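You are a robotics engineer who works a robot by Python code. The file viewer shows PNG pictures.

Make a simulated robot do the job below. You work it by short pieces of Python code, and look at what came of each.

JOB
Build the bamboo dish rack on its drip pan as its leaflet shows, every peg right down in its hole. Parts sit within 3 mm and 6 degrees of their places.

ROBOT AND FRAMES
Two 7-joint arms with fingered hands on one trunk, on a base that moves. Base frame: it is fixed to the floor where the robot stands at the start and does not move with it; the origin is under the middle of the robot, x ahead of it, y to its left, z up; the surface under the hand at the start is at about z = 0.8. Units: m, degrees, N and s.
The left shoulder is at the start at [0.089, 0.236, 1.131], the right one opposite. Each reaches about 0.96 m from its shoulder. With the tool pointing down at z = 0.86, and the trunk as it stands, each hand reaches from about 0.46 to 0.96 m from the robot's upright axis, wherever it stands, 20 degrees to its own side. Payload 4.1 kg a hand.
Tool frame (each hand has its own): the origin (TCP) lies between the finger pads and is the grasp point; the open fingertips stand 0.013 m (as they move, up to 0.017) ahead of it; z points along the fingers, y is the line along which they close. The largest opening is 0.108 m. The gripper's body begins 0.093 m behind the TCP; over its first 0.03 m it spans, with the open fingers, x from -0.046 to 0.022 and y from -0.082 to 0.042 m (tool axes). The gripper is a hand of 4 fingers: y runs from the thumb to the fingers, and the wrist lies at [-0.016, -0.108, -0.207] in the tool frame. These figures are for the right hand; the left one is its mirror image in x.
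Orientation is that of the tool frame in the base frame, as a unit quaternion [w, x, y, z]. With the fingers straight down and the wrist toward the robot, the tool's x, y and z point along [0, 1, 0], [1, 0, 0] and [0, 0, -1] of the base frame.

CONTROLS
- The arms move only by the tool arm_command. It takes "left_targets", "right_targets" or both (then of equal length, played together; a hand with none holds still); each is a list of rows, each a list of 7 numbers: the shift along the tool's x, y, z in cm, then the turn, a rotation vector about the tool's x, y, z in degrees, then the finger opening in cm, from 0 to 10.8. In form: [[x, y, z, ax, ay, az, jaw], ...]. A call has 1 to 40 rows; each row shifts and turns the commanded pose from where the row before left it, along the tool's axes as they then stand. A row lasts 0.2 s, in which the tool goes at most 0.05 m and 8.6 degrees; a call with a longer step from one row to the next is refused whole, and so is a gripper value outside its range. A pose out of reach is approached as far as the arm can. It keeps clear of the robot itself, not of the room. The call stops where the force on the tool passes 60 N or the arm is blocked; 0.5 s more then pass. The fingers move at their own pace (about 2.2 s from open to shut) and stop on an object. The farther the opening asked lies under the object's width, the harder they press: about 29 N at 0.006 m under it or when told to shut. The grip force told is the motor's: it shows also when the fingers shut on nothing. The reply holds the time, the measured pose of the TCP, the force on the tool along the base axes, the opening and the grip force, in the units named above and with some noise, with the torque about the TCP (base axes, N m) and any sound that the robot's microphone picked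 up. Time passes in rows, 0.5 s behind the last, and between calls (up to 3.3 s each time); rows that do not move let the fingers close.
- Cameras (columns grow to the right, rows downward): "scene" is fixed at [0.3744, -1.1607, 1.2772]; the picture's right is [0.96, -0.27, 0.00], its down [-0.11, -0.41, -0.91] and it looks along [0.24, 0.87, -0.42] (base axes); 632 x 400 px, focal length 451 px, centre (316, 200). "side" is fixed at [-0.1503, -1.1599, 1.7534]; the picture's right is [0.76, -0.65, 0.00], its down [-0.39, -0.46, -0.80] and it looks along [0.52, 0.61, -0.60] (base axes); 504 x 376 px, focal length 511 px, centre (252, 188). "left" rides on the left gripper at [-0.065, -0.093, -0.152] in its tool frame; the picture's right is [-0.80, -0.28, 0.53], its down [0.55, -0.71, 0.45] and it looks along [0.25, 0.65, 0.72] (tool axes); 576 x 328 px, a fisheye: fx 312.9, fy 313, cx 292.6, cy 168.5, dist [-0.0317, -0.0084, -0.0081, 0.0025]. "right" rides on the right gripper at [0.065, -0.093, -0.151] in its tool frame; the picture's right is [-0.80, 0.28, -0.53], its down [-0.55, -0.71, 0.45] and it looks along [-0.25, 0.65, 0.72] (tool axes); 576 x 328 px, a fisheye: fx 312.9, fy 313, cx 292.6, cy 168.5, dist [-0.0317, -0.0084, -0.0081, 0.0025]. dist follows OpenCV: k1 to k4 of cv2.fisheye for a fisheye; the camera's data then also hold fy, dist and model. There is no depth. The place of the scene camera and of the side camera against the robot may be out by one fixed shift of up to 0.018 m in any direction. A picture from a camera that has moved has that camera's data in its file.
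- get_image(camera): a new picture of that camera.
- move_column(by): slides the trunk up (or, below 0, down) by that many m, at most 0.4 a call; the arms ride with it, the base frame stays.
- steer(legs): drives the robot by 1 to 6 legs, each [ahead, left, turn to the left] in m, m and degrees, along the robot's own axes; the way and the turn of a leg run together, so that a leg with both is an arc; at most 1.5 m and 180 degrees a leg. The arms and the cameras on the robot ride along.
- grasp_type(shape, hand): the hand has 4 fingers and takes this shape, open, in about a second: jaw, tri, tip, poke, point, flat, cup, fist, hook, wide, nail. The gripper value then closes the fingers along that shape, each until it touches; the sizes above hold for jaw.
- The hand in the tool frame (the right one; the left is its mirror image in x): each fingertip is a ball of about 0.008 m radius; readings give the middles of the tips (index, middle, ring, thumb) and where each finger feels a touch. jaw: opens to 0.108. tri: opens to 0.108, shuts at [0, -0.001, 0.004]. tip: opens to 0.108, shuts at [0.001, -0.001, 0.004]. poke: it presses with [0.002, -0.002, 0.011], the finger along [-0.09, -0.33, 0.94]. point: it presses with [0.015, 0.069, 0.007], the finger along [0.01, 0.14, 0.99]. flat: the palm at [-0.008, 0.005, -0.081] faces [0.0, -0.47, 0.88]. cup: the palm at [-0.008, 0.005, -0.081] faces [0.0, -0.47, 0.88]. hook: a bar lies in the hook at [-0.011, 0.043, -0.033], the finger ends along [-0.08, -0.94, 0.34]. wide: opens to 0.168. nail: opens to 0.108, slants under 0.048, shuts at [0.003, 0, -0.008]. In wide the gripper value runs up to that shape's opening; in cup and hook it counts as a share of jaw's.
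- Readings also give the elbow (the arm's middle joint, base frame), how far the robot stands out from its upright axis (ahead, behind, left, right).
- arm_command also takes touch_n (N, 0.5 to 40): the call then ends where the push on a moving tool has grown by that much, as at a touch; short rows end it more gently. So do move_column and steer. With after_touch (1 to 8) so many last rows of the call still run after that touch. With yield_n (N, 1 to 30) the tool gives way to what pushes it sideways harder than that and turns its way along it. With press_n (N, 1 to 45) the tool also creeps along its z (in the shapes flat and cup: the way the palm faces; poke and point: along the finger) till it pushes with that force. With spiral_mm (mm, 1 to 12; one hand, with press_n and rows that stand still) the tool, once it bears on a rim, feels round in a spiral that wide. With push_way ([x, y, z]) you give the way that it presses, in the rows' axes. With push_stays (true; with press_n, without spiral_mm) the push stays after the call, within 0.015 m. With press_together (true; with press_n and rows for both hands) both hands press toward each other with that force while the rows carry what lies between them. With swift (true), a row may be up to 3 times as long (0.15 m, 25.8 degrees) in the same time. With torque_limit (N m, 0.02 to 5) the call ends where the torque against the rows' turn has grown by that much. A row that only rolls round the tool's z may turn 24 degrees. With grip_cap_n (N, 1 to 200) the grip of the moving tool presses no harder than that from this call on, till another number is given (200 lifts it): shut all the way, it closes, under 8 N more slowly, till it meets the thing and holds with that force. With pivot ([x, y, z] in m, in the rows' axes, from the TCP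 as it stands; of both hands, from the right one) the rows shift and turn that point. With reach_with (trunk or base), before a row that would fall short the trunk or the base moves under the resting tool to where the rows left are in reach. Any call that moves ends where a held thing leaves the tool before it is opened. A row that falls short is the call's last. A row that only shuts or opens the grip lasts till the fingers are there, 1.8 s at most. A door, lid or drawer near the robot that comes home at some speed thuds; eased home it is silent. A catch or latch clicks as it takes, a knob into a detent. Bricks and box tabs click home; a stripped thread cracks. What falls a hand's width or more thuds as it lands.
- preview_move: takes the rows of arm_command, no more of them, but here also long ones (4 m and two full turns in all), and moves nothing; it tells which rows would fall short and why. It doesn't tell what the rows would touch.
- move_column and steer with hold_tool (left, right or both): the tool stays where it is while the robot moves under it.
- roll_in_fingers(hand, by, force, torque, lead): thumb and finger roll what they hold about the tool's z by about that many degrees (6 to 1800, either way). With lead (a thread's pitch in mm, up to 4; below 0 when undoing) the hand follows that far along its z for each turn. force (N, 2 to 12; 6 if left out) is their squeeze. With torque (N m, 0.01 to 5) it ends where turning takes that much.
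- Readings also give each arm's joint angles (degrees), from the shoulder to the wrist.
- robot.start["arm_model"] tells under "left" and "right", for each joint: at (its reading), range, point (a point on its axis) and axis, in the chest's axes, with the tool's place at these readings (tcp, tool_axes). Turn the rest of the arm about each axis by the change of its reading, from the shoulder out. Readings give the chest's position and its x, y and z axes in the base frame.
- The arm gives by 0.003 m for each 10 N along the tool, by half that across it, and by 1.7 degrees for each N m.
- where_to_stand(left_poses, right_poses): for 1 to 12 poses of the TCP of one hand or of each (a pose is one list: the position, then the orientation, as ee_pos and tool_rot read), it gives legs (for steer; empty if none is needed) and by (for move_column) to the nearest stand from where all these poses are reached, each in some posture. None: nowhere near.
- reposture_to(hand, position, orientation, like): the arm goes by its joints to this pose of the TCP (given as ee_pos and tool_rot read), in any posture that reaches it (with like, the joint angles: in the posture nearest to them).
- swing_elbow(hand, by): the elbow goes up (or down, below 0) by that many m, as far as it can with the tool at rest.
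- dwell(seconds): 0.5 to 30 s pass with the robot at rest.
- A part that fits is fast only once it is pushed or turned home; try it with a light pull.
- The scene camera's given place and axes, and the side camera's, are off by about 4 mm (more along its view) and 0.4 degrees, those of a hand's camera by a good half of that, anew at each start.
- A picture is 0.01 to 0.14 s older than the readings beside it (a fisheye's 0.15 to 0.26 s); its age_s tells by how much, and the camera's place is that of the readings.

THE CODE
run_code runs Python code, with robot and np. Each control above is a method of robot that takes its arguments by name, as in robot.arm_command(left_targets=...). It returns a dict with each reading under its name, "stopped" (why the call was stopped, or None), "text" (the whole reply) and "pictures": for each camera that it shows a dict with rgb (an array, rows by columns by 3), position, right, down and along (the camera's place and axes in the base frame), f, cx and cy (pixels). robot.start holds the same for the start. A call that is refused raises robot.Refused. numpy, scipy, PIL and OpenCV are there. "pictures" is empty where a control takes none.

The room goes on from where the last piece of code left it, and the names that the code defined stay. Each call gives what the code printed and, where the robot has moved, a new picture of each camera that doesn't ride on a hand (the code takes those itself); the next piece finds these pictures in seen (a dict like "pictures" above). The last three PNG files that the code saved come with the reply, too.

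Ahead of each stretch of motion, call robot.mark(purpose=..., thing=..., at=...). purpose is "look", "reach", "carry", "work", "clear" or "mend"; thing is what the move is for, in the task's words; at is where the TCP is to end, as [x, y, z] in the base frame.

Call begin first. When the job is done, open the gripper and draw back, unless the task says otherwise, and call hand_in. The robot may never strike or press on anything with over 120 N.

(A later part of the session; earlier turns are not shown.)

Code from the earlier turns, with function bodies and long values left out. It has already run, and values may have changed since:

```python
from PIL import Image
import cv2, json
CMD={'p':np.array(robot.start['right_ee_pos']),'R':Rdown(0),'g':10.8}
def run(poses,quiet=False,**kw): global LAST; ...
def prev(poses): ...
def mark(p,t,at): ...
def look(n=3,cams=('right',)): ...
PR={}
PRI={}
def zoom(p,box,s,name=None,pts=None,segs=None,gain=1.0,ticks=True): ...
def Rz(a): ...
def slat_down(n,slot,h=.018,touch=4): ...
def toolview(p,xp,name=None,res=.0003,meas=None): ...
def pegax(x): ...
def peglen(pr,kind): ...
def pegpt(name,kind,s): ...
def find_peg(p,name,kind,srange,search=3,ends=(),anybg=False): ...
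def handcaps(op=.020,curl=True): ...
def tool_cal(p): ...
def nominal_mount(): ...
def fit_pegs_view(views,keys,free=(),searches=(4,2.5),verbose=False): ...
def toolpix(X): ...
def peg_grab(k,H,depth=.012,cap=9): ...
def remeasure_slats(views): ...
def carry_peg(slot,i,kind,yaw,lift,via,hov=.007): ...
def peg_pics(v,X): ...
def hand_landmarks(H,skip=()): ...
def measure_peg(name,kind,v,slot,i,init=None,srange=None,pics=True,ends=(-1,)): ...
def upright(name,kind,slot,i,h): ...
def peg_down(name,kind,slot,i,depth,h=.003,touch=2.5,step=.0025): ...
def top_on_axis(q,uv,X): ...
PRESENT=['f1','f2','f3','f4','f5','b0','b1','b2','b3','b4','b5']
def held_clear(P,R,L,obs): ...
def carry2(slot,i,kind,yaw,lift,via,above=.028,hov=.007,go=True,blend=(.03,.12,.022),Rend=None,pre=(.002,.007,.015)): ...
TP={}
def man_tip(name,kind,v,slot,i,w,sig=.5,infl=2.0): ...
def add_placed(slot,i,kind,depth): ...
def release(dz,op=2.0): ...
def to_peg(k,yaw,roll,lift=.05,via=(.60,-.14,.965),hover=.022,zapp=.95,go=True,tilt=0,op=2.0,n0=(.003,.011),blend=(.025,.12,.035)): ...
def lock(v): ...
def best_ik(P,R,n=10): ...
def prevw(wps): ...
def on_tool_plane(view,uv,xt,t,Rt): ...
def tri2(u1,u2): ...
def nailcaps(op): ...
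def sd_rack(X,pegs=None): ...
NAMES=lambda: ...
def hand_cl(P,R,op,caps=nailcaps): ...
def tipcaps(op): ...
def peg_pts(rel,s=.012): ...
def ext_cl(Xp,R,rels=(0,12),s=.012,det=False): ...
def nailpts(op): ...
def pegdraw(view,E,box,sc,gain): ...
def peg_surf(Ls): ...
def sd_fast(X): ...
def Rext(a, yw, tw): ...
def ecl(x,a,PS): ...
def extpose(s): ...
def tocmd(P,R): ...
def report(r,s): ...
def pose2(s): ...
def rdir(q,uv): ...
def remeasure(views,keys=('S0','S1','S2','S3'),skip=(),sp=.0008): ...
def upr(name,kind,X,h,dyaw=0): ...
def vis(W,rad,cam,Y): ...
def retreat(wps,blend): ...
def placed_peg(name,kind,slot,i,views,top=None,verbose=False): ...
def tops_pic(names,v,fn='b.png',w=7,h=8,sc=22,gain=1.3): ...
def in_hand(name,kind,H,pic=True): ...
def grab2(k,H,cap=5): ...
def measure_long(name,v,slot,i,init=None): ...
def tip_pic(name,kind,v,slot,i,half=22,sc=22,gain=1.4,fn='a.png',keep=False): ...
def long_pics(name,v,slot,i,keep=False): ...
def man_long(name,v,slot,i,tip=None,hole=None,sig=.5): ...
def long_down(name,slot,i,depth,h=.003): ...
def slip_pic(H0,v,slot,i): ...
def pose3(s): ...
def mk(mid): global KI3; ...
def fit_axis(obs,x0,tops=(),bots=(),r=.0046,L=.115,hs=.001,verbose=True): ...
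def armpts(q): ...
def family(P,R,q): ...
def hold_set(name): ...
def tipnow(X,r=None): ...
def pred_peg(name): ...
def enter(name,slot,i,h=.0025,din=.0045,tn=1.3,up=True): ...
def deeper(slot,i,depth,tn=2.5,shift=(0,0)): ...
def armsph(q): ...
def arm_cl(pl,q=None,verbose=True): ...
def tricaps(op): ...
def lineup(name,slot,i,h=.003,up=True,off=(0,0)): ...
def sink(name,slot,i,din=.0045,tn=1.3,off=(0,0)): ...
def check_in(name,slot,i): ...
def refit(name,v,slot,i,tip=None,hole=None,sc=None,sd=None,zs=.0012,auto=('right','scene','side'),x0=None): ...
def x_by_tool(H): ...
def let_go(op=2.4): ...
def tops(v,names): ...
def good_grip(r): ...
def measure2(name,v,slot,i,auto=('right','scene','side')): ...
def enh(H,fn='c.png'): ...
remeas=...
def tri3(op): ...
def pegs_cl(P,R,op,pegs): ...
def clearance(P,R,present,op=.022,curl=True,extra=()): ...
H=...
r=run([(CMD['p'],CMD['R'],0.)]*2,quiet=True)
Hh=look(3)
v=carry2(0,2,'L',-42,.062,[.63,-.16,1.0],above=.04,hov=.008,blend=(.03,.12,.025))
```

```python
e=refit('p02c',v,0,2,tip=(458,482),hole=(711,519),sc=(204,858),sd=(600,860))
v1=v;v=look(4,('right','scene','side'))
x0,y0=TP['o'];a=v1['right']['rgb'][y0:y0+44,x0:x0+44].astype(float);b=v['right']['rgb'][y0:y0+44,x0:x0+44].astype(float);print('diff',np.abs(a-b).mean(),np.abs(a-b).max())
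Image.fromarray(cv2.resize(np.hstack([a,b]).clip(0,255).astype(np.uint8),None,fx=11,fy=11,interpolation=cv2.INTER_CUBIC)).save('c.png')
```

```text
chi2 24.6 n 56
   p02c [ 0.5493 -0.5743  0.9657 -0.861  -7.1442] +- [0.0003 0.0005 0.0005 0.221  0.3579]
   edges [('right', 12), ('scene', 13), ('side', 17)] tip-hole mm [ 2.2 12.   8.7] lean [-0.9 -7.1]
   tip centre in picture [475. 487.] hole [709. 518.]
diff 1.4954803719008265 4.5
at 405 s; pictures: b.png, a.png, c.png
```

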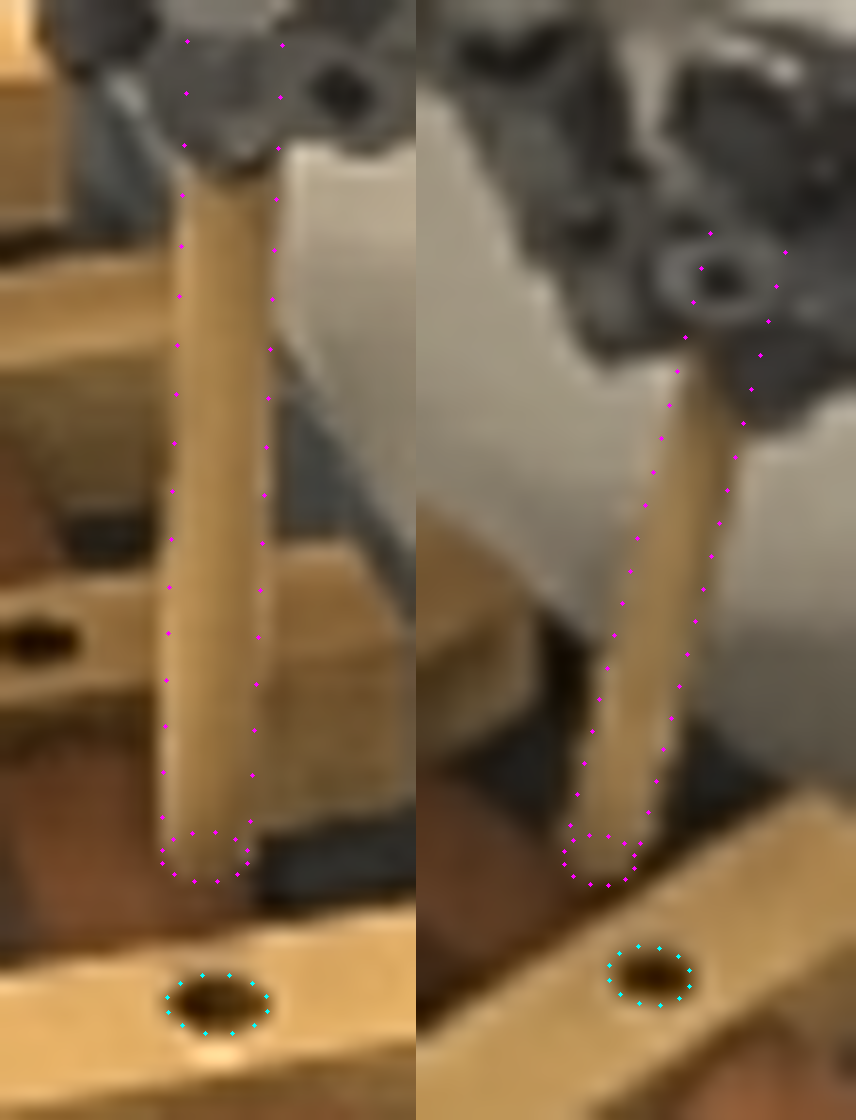

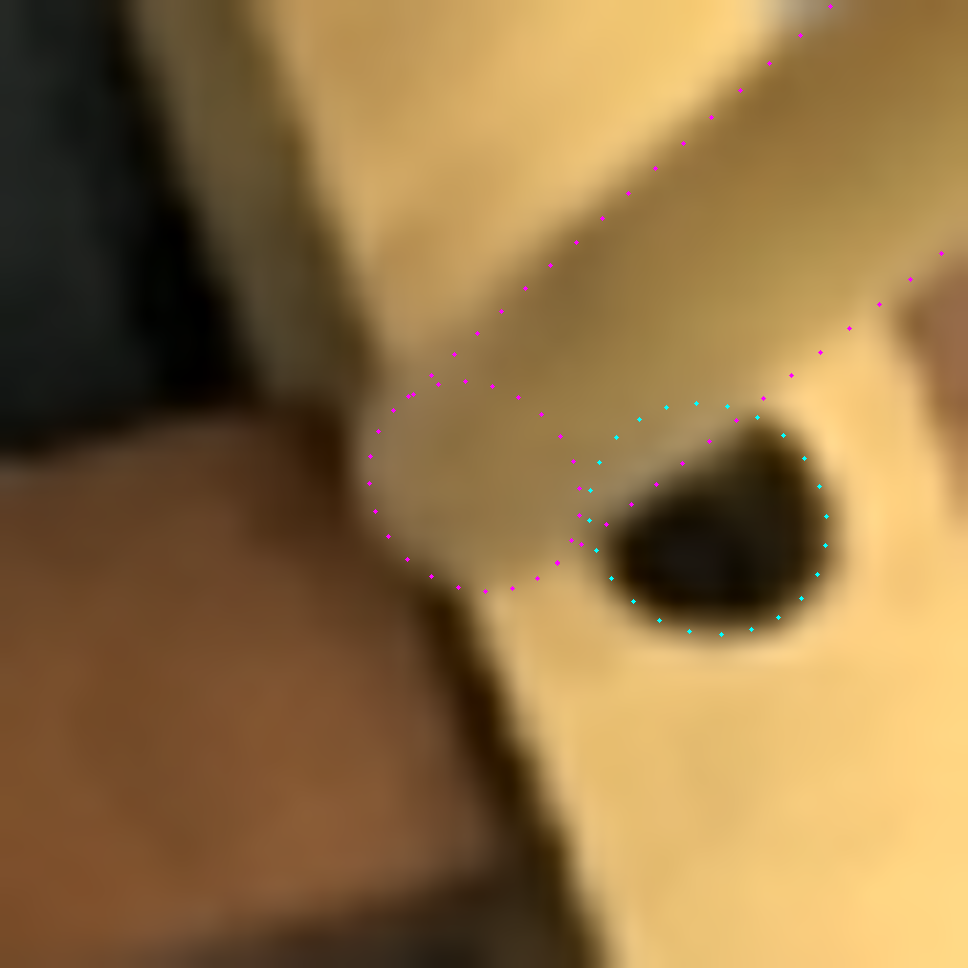

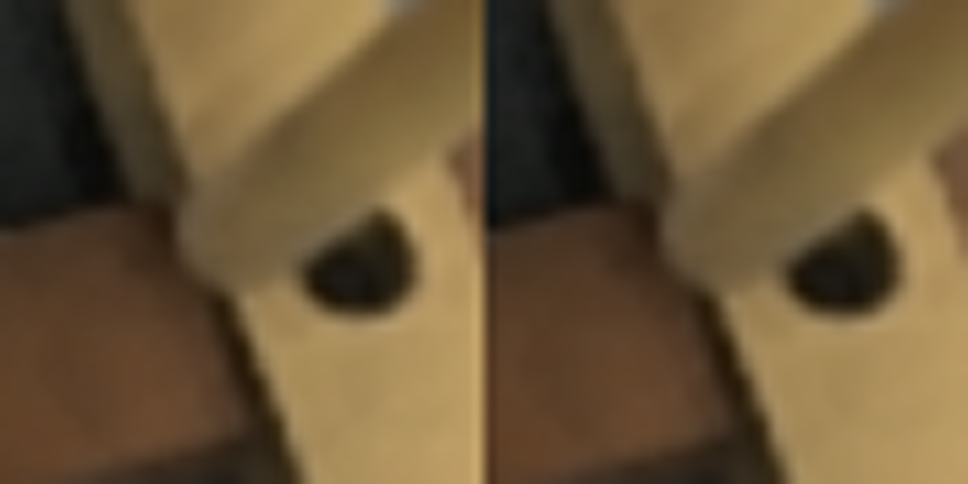

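```python
P,R=upright('p02c','L',0,2,.003)
o=prev([(P,R,0.),(P-[0,0,.04],R,0.)]);print(hand_cl(P-[0,0,.04],R,.022,tri3),arm_cl([(P,R,0.),(P-[0,0,.04],R,0.)],verbose=False))
if 'every row is in reach' in o['text']:
    v=lineup('p02c',0,2,h=.0035);e=remeas('p02d',v,0,2)
```

```text
2 rows: every row is in reach
right fingertips at the last pose, as now bent (base frame): [[0.557, -0.567, 0.909], [0.544, -0.582, 0.909], [0.515, -0.589, 0.974], [0.54, -0.564, 0.909]]
(np.float64(0.05112459255263982), 'q01', array([-0.   , -0.021, -0.002])) (array([0.0822, 0.1579, 0.5635]), array([  73.0478,  104.9459,  -86.6562,  103.8199, -116.316 ,   48.7943, -104.0305]))
   lined up, tip-hole by the arm mm [ 1.7 -0.7  5.1] None [0.5, -0.5, -0.7] [[0.0096, 0.0054, 0.0049], [-0.0099, 0.0048, 0.0033], [-0.0264, -0.0075, -0.0644], [0.0009, -0.0092, 0.0033]] [[0.0064, 0.0041, 0.0042], [-0.0034, 0.0043, 0.0038], None, [0.0024, -0.0022, 0.0044]]
chi2 22.8 n 58
   p02d [ 0.5496 -0.5726  0.9633  0.0245 -0.535 ] +- [0.0003 0.0006 0.001  0.2411 0.4724]
   landmarks 3 edges [('right', 20), ('scene', 17), ('side', 15)] tip-hole mm [0.7 0.5 5.3] lean [ 0.  -0.5]
   tip centre in picture [499. 490.] hole [468. 545.]
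at 406 s; pictures: scene, side, b.png, a.png
```

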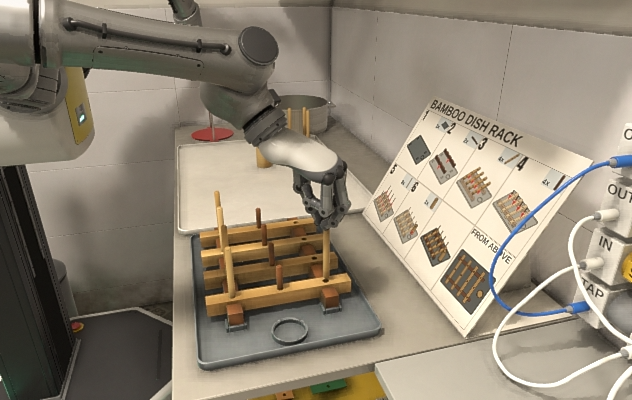

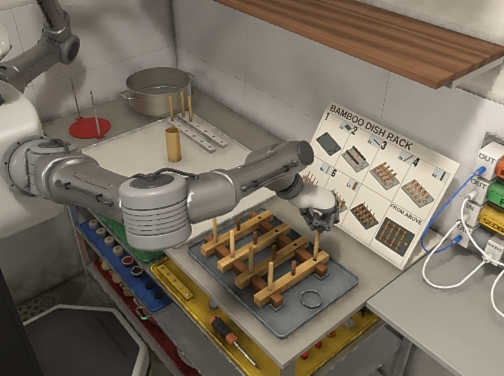

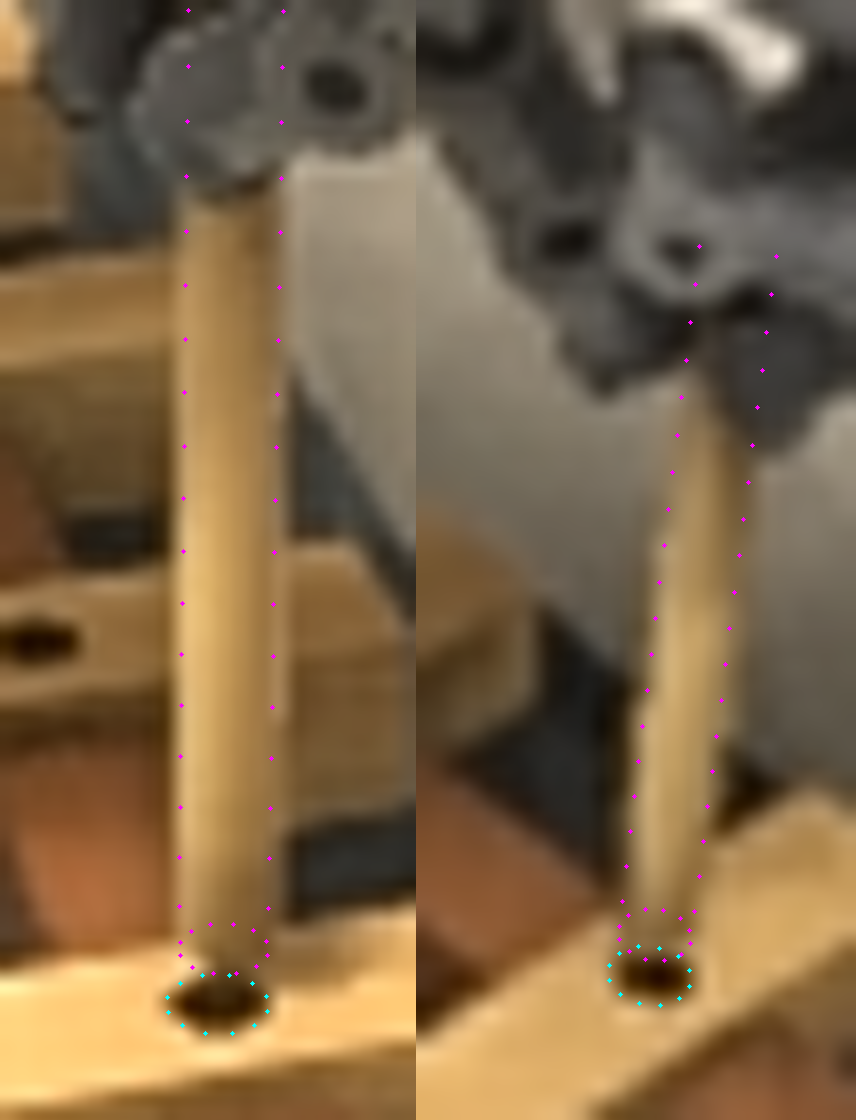

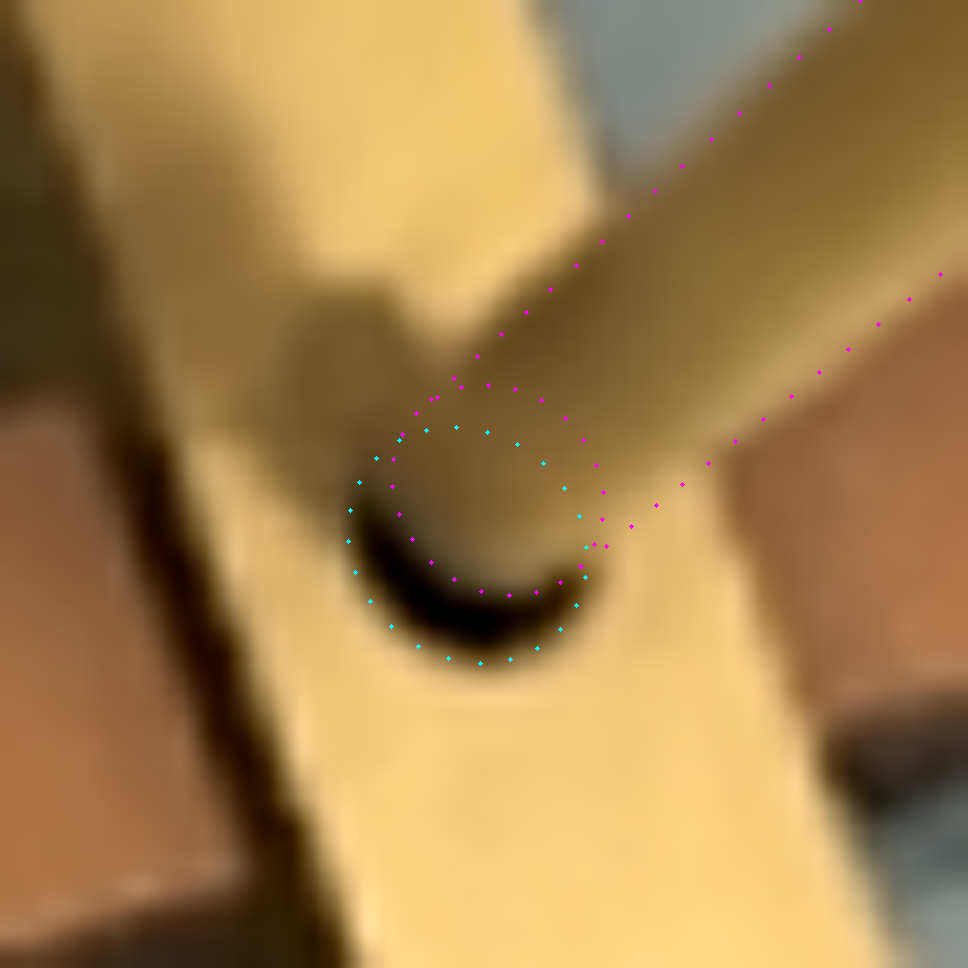

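```python
e=refit('p02d',v,0,2,tip=(497,490),hole=(475,547),sc=(229,952))
if np.linalg.norm(e[:2])<.0025:
    e=sink('p02d',0,2);v=check_in('p02e',0,2)
```

```text
chi2 23.2 n 63
   p02d [ 0.5497 -0.5727  0.9629 -0.0247 -0.5791] +- [0.0003 0.0005 0.0004 0.1971 0.3313]
   edges [('right', 20), ('scene', 17), ('side', 14)] tip-hole mm [0.9 0.5 4.9] lean [-0.  -0.6]
   tip centre in picture [498. 489.] hole [472. 546.]
   tip-hole mm [-1.6 -0.1 -6.2] None [0.1, 0.0, -0.2] [[0.0096, 0.0054, 0.0049], [-0.0099, 0.0048, 0.0033], [-0.0264, -0.0075, -0.0644], [0.0009, -0.0092, 0.0033]] [[0.0061, 0.0041, 0.0038], [-0.0041, 0.0051, 0.0044], None, [0.0024, -0.0019, 0.004]]
   tip centre in picture [508. 495.] hole [533. 425.]
at 409 s; pictures: scene, side, b.png, a.png
```

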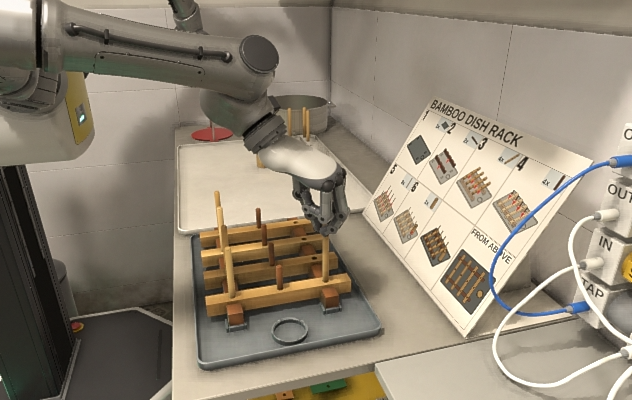

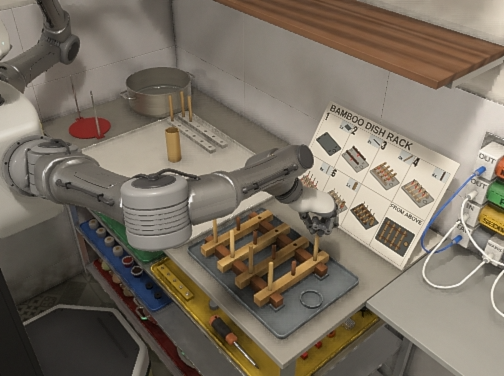

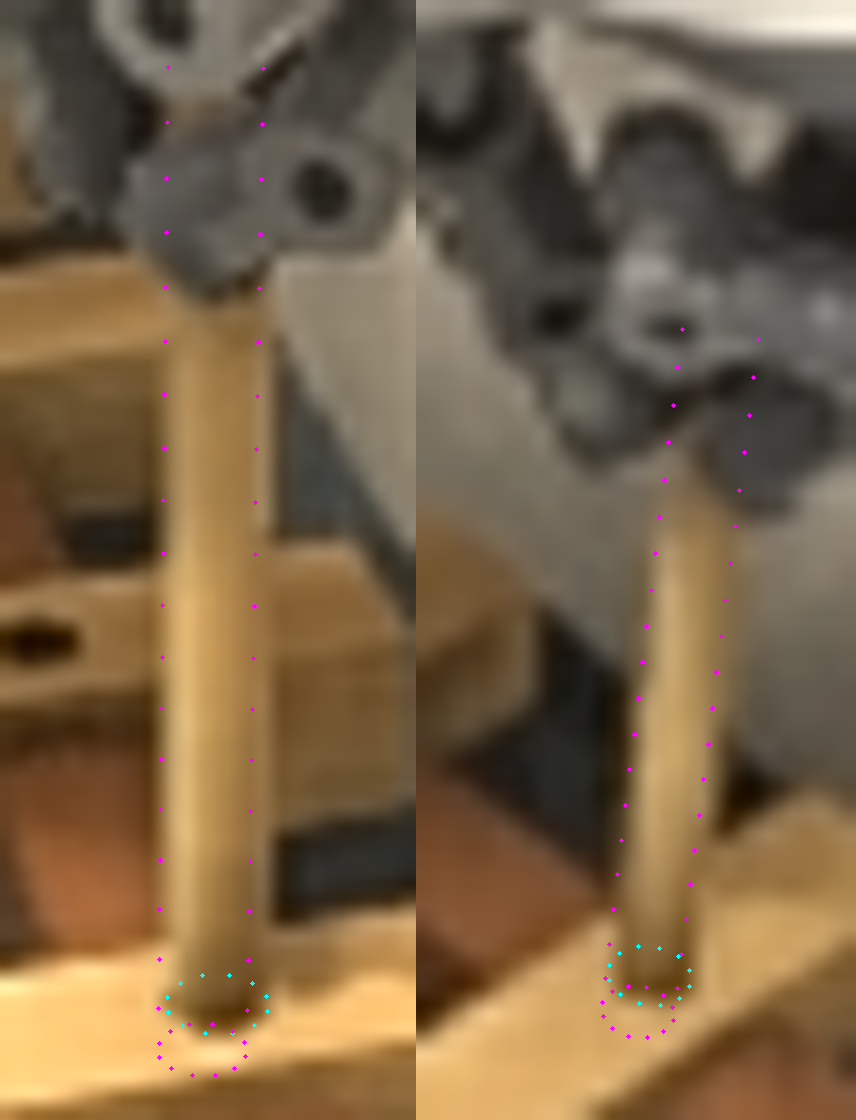

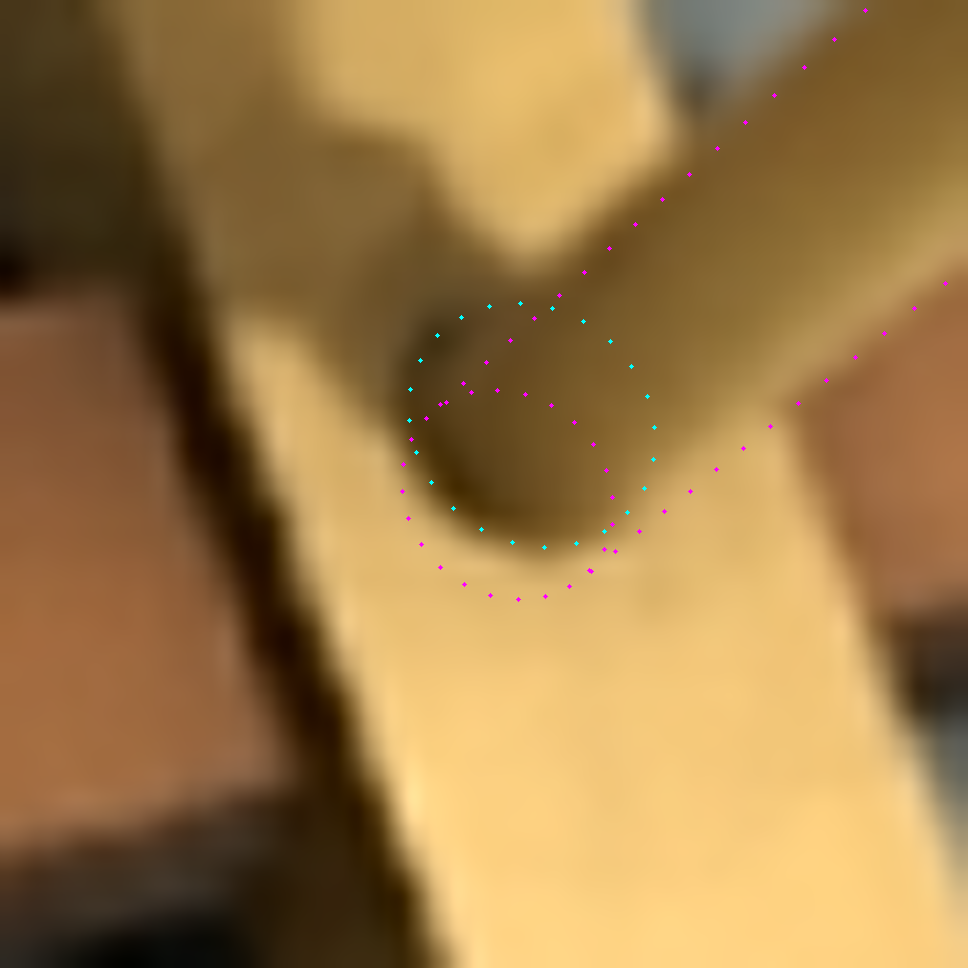

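```python
def let_go(op=2.2):
    p0,R=CMD['p'].copy(),CMD['R']
    mark('work','long light peg down into its hole',p0-[0,0,.002])
    r=run([(p0-[0,0,.001],R,0.),(p0-[0,0,.002],R,0.)],quiet=True);print('   pressed',r['stopped'],r['right_contact_force'],r['right_fingertips'],r.get('right_touch'))
    mark('clear','long light peg in its hole',p0-[0,0,.005])
    r=run([(p0-[0,0,.0035],R,.5),(p0-[0,0,.005],R,1.0),(p0-[0,0,.005],R,op)],quiet=True);print('   opened',r['stopped'],r['right_contact_force'],r['right_gripper_width'],r['right_fingertips'],r.get('right_touch'))
    return r.get('right_touch') is None and np.linalg.norm(r['right_contact_force'])<1.8
e=deeper(0,2,.034,tn=2.0,shift=(.0005,0))
ok=False;v=None
if -e[2]>.026: ok=let_go()
if ok:
    add_placed(0,2,'L',.029);PINCH=np.array([-.0002,.0012,.004])
    v=to_peg('b4',-5,8,lift=.066,via=(.64,-.17,1.0),hover=.020,zapp=.975,op=2.2,n0=(.003,.012,.028),blend=(.02,.12,.035))
    if isinstance(v,dict):
        H=lock(v);tops(v,['q00','q02'])
```

```text
tip-hole mm [  0.   -1.7 -28.6] stopped in row 9 (right hand): the force on the tool changed by as much as was asked; the commanded pose now lies on the row's line, as far along as the tool got [-0.1, 0.2, 0.2] [[0.0096, 0.0054, 0.0049], [-0.0099, 0.0048, 0.0033], [-0.0264, -0.0075, -0.0644], [0.0009, -0.0092, 0.0033]] [[0.0062, 0.0033, 0.0043], [-0.0036, 0.0055, 0.0041], None, [0.001, -0.0022, 0.0037]]
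   pressed None [-0.1, -0.2, 1.7] [[0.0096, 0.0054, 0.0049], [-0.0099, 0.0048, 0.0033], [-0.0264, -0.0075, -0.0644], [0.0009, -0.0092, 0.0033]] [[0.0055, 0.004, 0.0039], [-0.0035, 0.0049, 0.0039], None, [0.0005, -0.0026, 0.0045]]
   opened None [0.7, 0.0, -0.2] 0.0201 [[0.0099, 0.0201, 0.0034], [-0.0104, 0.0187, 0.0046], [-0.0273, -0.0078, -0.0603], [-0.001, -0.0207, 0.0036]] None
rows 26 min clearance on the way 34.9 q02 at grip (np.float64(0.029509308313711076), 'b5')
26 rows: every row is in reach
right fingertips at the last pose, as now bent (base frame): [[0.745, 0.24, 0.941], [0.743, 0.22, 0.939], [0.714, 0.197, 1.0], [0.705, 0.232, 0.94]]
t 419.9 stopped: None | ee_pos=[0.726, 0.2306, 0.9436] contact_force=[-0.1, 0.7, 0.2] wrist_torque=[0.06, -0.01, -0.05] gripper_width=0.02 finger_force=0.1 joint angles=[99.3, 3.7, -74.3, 41.7, -115.8, 68.8, -109.6] elbow=[0.4508, -0.0955, 1.1708]
    ["right joints allow a turn about the tool's z of: [20.0, -40.0]", 'stops so far: 1, the hardest at 78 N']
    err mm [-2.2  2.8 -0.4] deg [-0.29 -0.05  0.12]
['f5', 'b4', 'b5']
chi2 37.6 n 43
   v284 [ 0.0003  0.0011 -0.0006  0.0228 -0.0289 -0.0221] +- [0.0004 0.0004 0.0006 0.0805 0.0778 0.0787]
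chi2 39.1 n 48
   v284 [ 0.0002  0.0013  0.0001  0.0285 -0.0163 -0.0399] +- [0.0003 0.0004 0.0006 0.0804 0.0778 0.0764]
tool by camera - measured mm [-1.6 -1.3 -0.1] cmd [-3.8  1.5 -0.5]
   q00 [ 0.3985 -0.5729  0.9305 -0.3107 -0.4302]
   q02 [ 0.5481 -0.5718  0.929  -0.3758  0.7922]
at 420 s; pictures: scene, side, a.png, b.png
```

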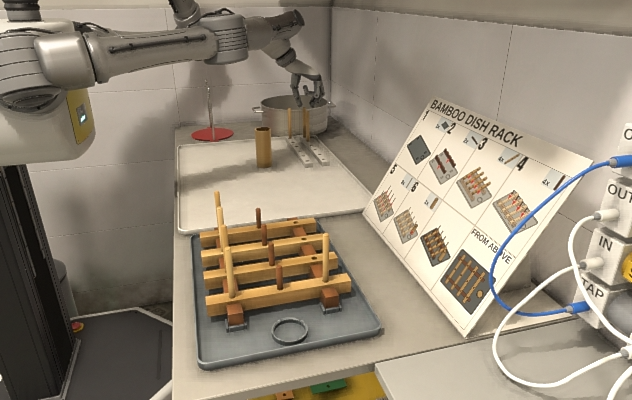

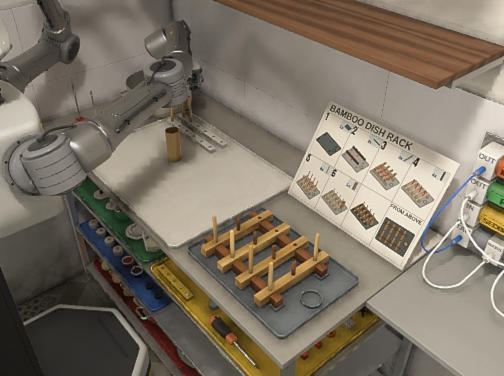

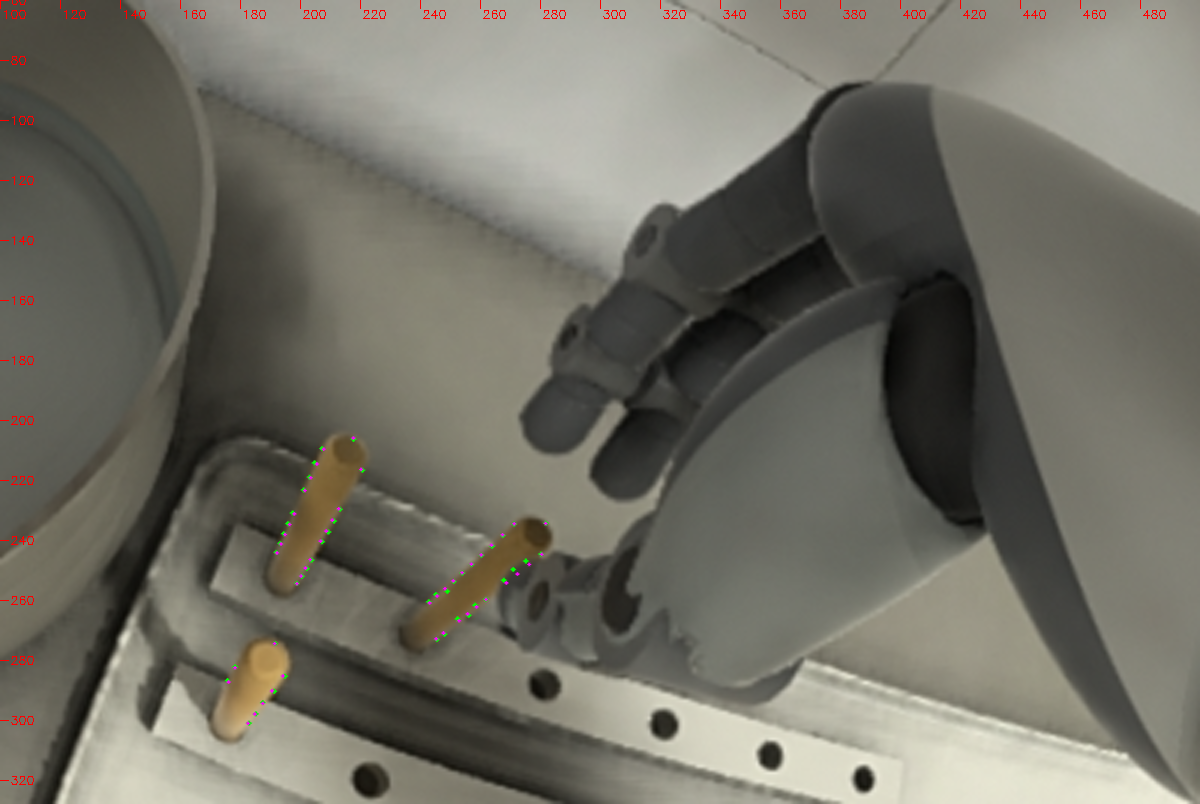

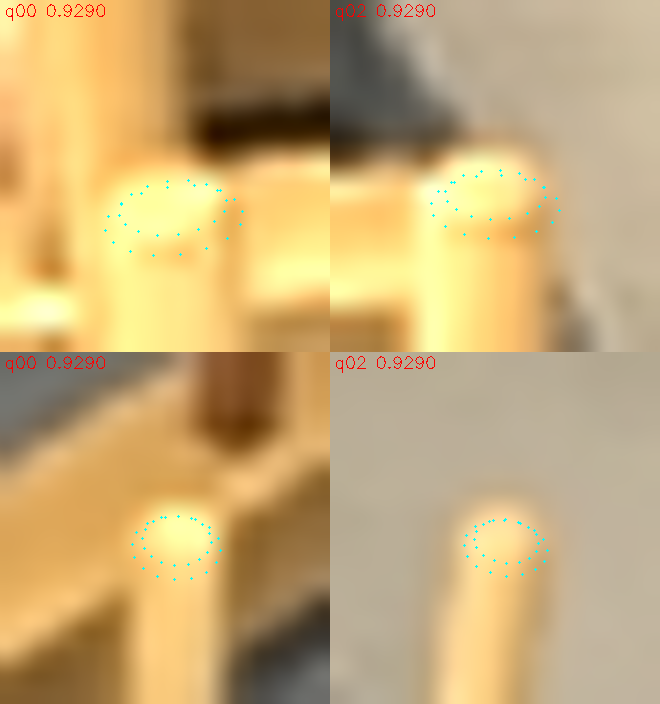

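```python
def good_grip(r):
    t=r.get('right_touch')
    return t is not None and t[3] is not None and (t[0] is not None or t[1] is not None) and abs(t[3][0]-.0005)<.003
VS=v
r=peg_grab('b4',H,depth=.013,cap=3)
if r is not None and good_grip(r):
    PRESENT.remove('b4');PINCH=np.array([.0005,.001,.0038])
    v=carry2(1,2,'L',-42,.062,[.65,-.14,1.0],above=.04,hov=.008,blend=(.03,.12,.025))
    if isinstance(v,dict): e=measure2('p12a',v,1,2)
```

```text
move [  3.8  -1.5 -32.5]
t 422.7 stopped: None | ee_pos=[0.7294, 0.2283, 0.9103] contact_force=[0.0, -0.9, 0.4] wrist_torque=[0.04, 0.02, 0.0] gripper_width=0.0 finger_force=3.0 joint angles=[96.9, 2.4, -75.7, 40.4, -117.0, 66.4, -109.1] elbow=[0.4491, -0.0922, 1.1562]
    ["right joints allow a turn about the tool's z of: [20.0, -40.0]", 'stops so far: 1, the hardest at 78 N']
    err mm [-2.5  1.9 -1.2] deg [-0.29  0.11  0.13]
[[0.0095, 0.0102, 0.0046], [-0.0103, 0.0081, 0.005], [-0.0273, -0.0072, -0.0633], [0.0009, -0.0076, 0.0042]] [[0.0055, 0.0064, 0.004], [-0.0044, 0.005, 0.0072], None, [-0.0002, -0.0006, 0.004]]
rows 25 peg clearance 37.6 b5 hand 29.7 b5 hand at bottom (np.float64(0.021325349625157294), 'q02')
25 rows: every row is in reach
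right fingertips at the last pose, as now bent (base frame): [[0.562, -0.498, 0.953], [0.547, -0.511, 0.951], [0.518, -0.521, 1.017], [0.543, -0.493, 0.953]]
t 429.5 stopped: None | ee_pos=[0.548, -0.499, 0.9571] contact_force=[1.1, -0.5, 0.3] wrist_torque=[-0.01, 0.0, 0.02] gripper_width=0.0 finger_force=2.8 joint angles=[72.7, 103.8, -75.4, 110.2, -110.2, 61.1, -102.1] elbow=[0.1415, -0.6002, 1.2431]
    ["right joints allow a turn about the tool's z of: [300.0, -40.0]", 'stops so far: 1, the hardest at 78 N']
    err mm [0.3 2.4 0.5] deg [-0.23  0.11  0.14]
[[0.0103, 0.0098, 0.0043], [-0.0103, 0.0081, 0.005], [-0.0271, -0.0062, -0.0648], [0.0009, -0.0076, 0.0042]] [[0.0055, 0.0072, 0.0041], [-0.0043, 0.0059, 0.0052], None, [0.0008, 0.0004, 0.0039]]
chi2 21.5 n 49
   p12a [ 0.5516 -0.5026  0.9665  0.6315 -4.2028] +- [0.0003 0.0007 0.001  0.287  0.568 ]
   landmarks 2 edges [('right', 18), ('scene', 13), ('side', 14)] tip-hole mm [1.2 7.1 8.9] lean [ 0.6 -4.2]
   tip centre in picture [513. 494.] hole [615. 535.]
at 430 s; pictures: scene, side, b.png, a.png
```

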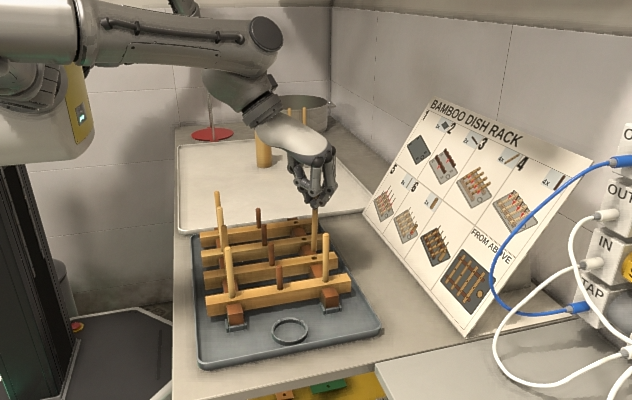

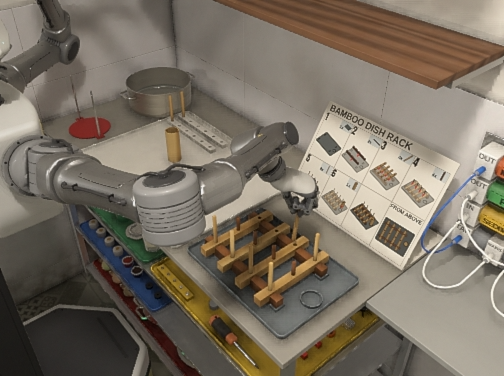

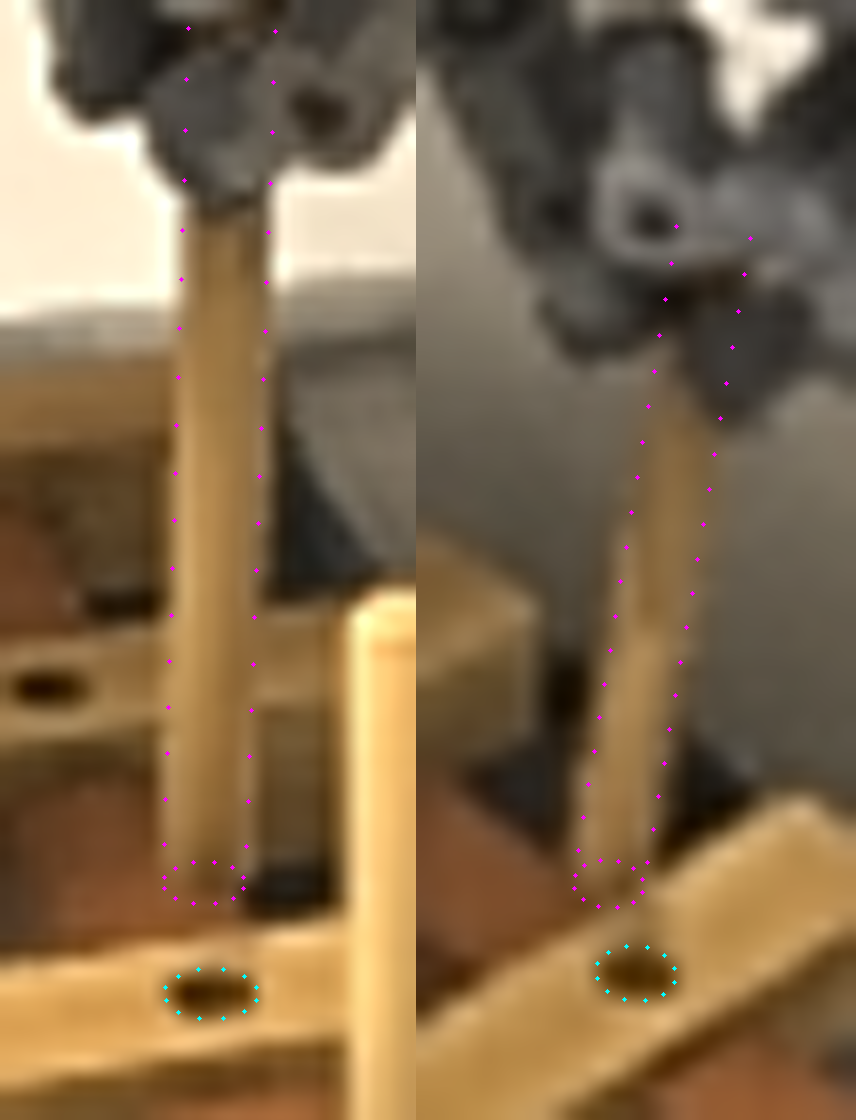

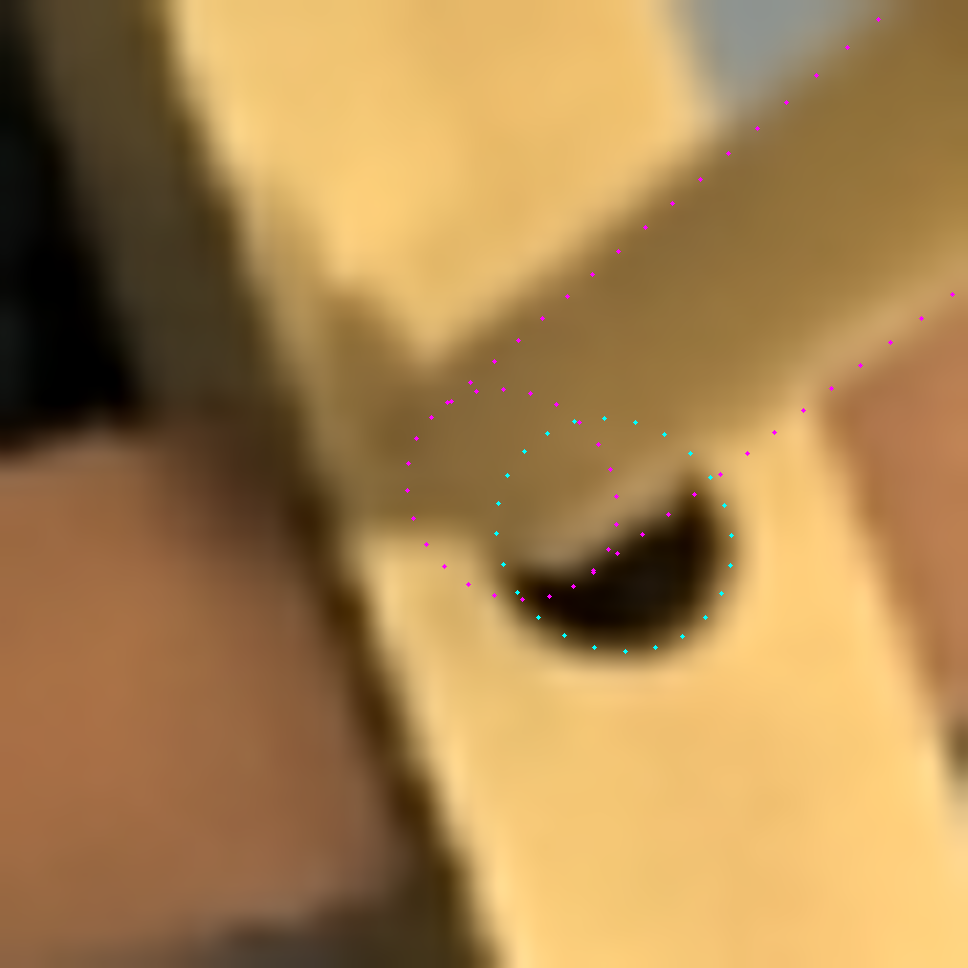

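```python
e=refit('p12a',v,1,2,tip=(497,462),hole=(612,545),sc=(207,884))
if np.linalg.norm(e[:2])<.013 and .006<e[2]<.012:
    P,R=upright('p12a','L',1,2,.003);print(hand_cl(P-[0,0,.04],R,.022,tri3))
    v=lineup('p12a',1,2,h=.003);e=remeas('p12b',v,1,2)
```

```text
chi2 24.1 n 50
   p12a [ 0.5516 -0.5024  0.9663  0.5927 -4.1528] +- [0.0003 0.0006 0.0004 0.2269 0.3564]
   edges [('right', 16), ('scene', 13), ('side', 11)] tip-hole mm [1.3 7.3 8.7] lean [ 0.6 -4.2]
   tip centre in picture [504. 500.] hole [612. 541.]
(np.float64(0.025176991684644504), 'q02', array([-0.031,  0.024, -0.04 ]))
   lined up, tip-hole by the arm mm [-1.7 -1.   2.7] None [-0.2, -0.3, -0.7] [[0.0103, 0.0098, 0.0043], [-0.0103, 0.0081, 0.005], [-0.0271, -0.0062, -0.0648], [0.0009, -0.0076, 0.0042]] [[0.0065, 0.0062, 0.0046], [-0.004, 0.0055, 0.0051], None, [0.0016, 0.0002, 0.0039]]
chi2 23.8 n 49
   p12b [ 0.5498 -0.5028  0.961  -1.015  -0.5535] +- [0.0003 0.0006 0.001  0.2579 0.5217]
   landmarks 2 edges [('right', 17), ('scene', 16), ('side', 12)] tip-hole mm [ 2.6 -0.4  3.1] lean [-1.  -0.6]
   tip centre in picture [498. 479.] hole [479. 566.]
at 431 s; pictures: scene, side, b.png, a.png
```

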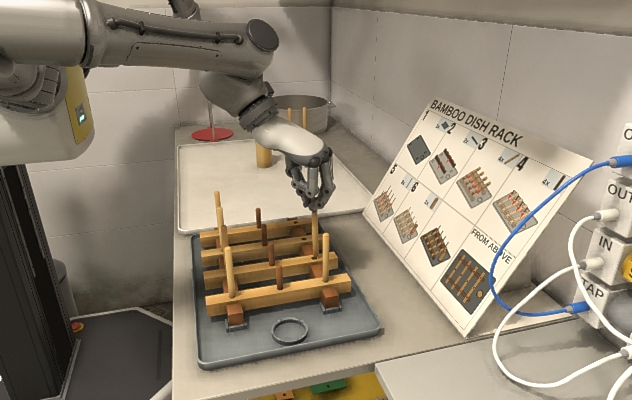

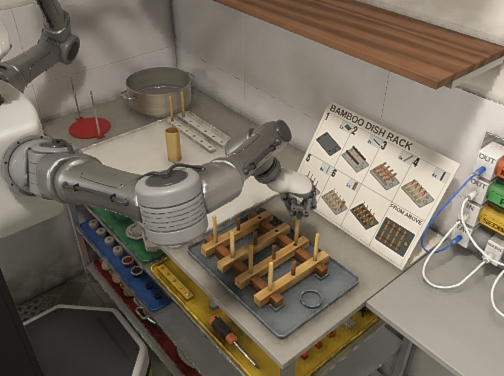

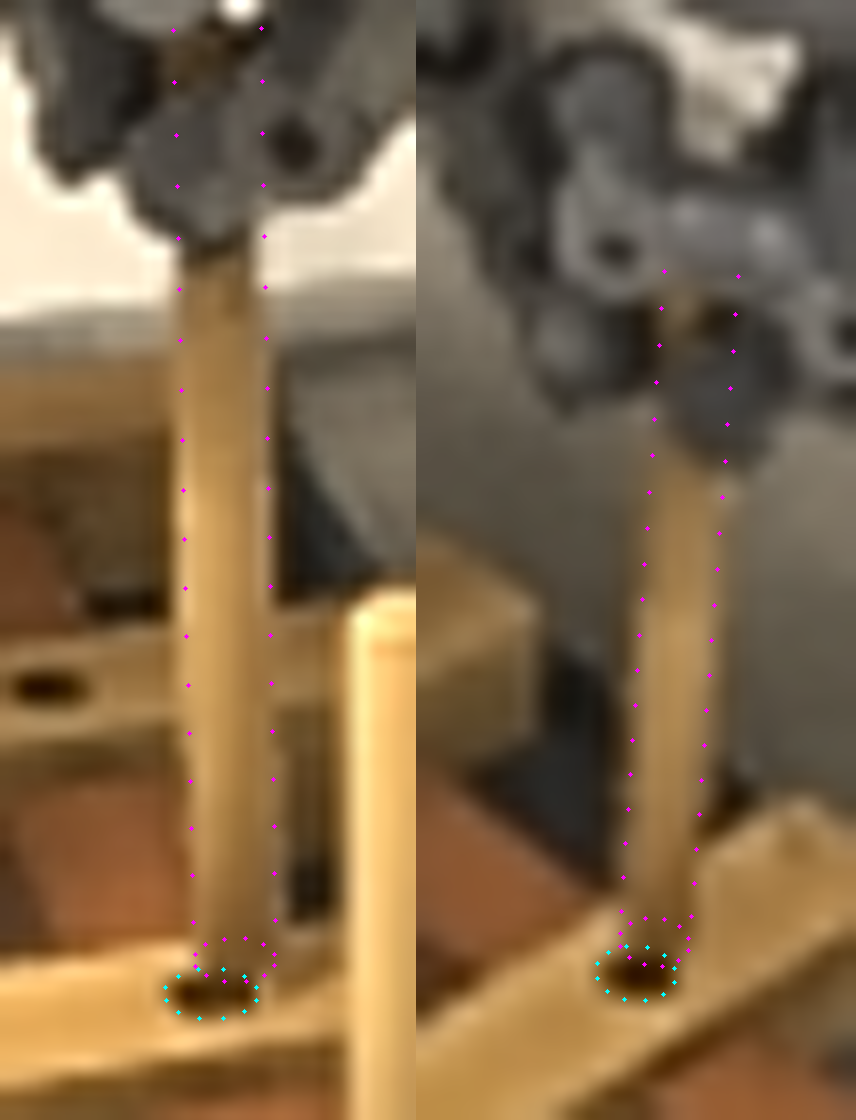

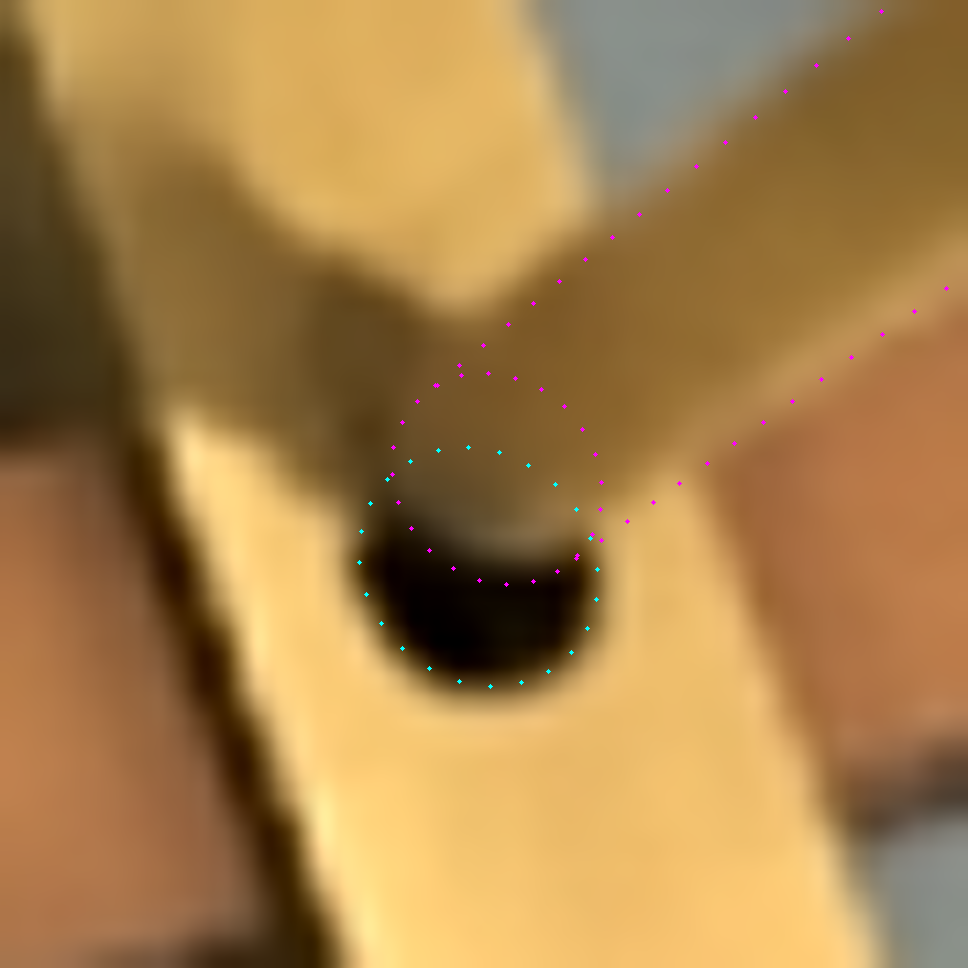

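```python
v1=v;v=look(4,('right','scene','side'))
x0,y0=TP['o'];a=v1['right']['rgb'][y0:y0+44,x0:x0+44].astype(float);b=v['right']['rgb'][y0:y0+44,x0:x0+44].astype(float);print('diff',np.abs(a-b).mean(),np.abs(a-b).max())
bs=TP['scene'][0];a=v1['scene']['rgb'][bs[1]:bs[3],bs[0]:bs[2]].astype(float);b=v['scene']['rgb'][bs[1]:bs[3],bs[0]:bs[2]].astype(float);print('diff',np.abs(a-b).mean(),np.abs(a-b).max())
v=v1
PRI['p12b']=(PR['p12b'].copy(),np.array([.0012,.0012,.0015,2,2]))
e=refit('p12b',v,1,2,tip=(495,452),hole=(480,574),sc=(239,957))
```

```text
diff 1.4204975895316805 4.25
diff 0.44684065934065936 2.25
chi2 28.1 n 54
   p12b [ 0.5496 -0.5026  0.9615 -1.2755 -0.4421] +- [0.0003 0.0006 0.0004 0.2184 0.3695]
   edges [('right', 18), ('scene', 14), ('side', 12)] tip-hole mm [ 3.  -0.4  3.6] lean [-1.3 -0.4]
   tip centre in picture [499. 470.] hole [480. 570.]
at 431 s; pictures: b.png, a.png
```

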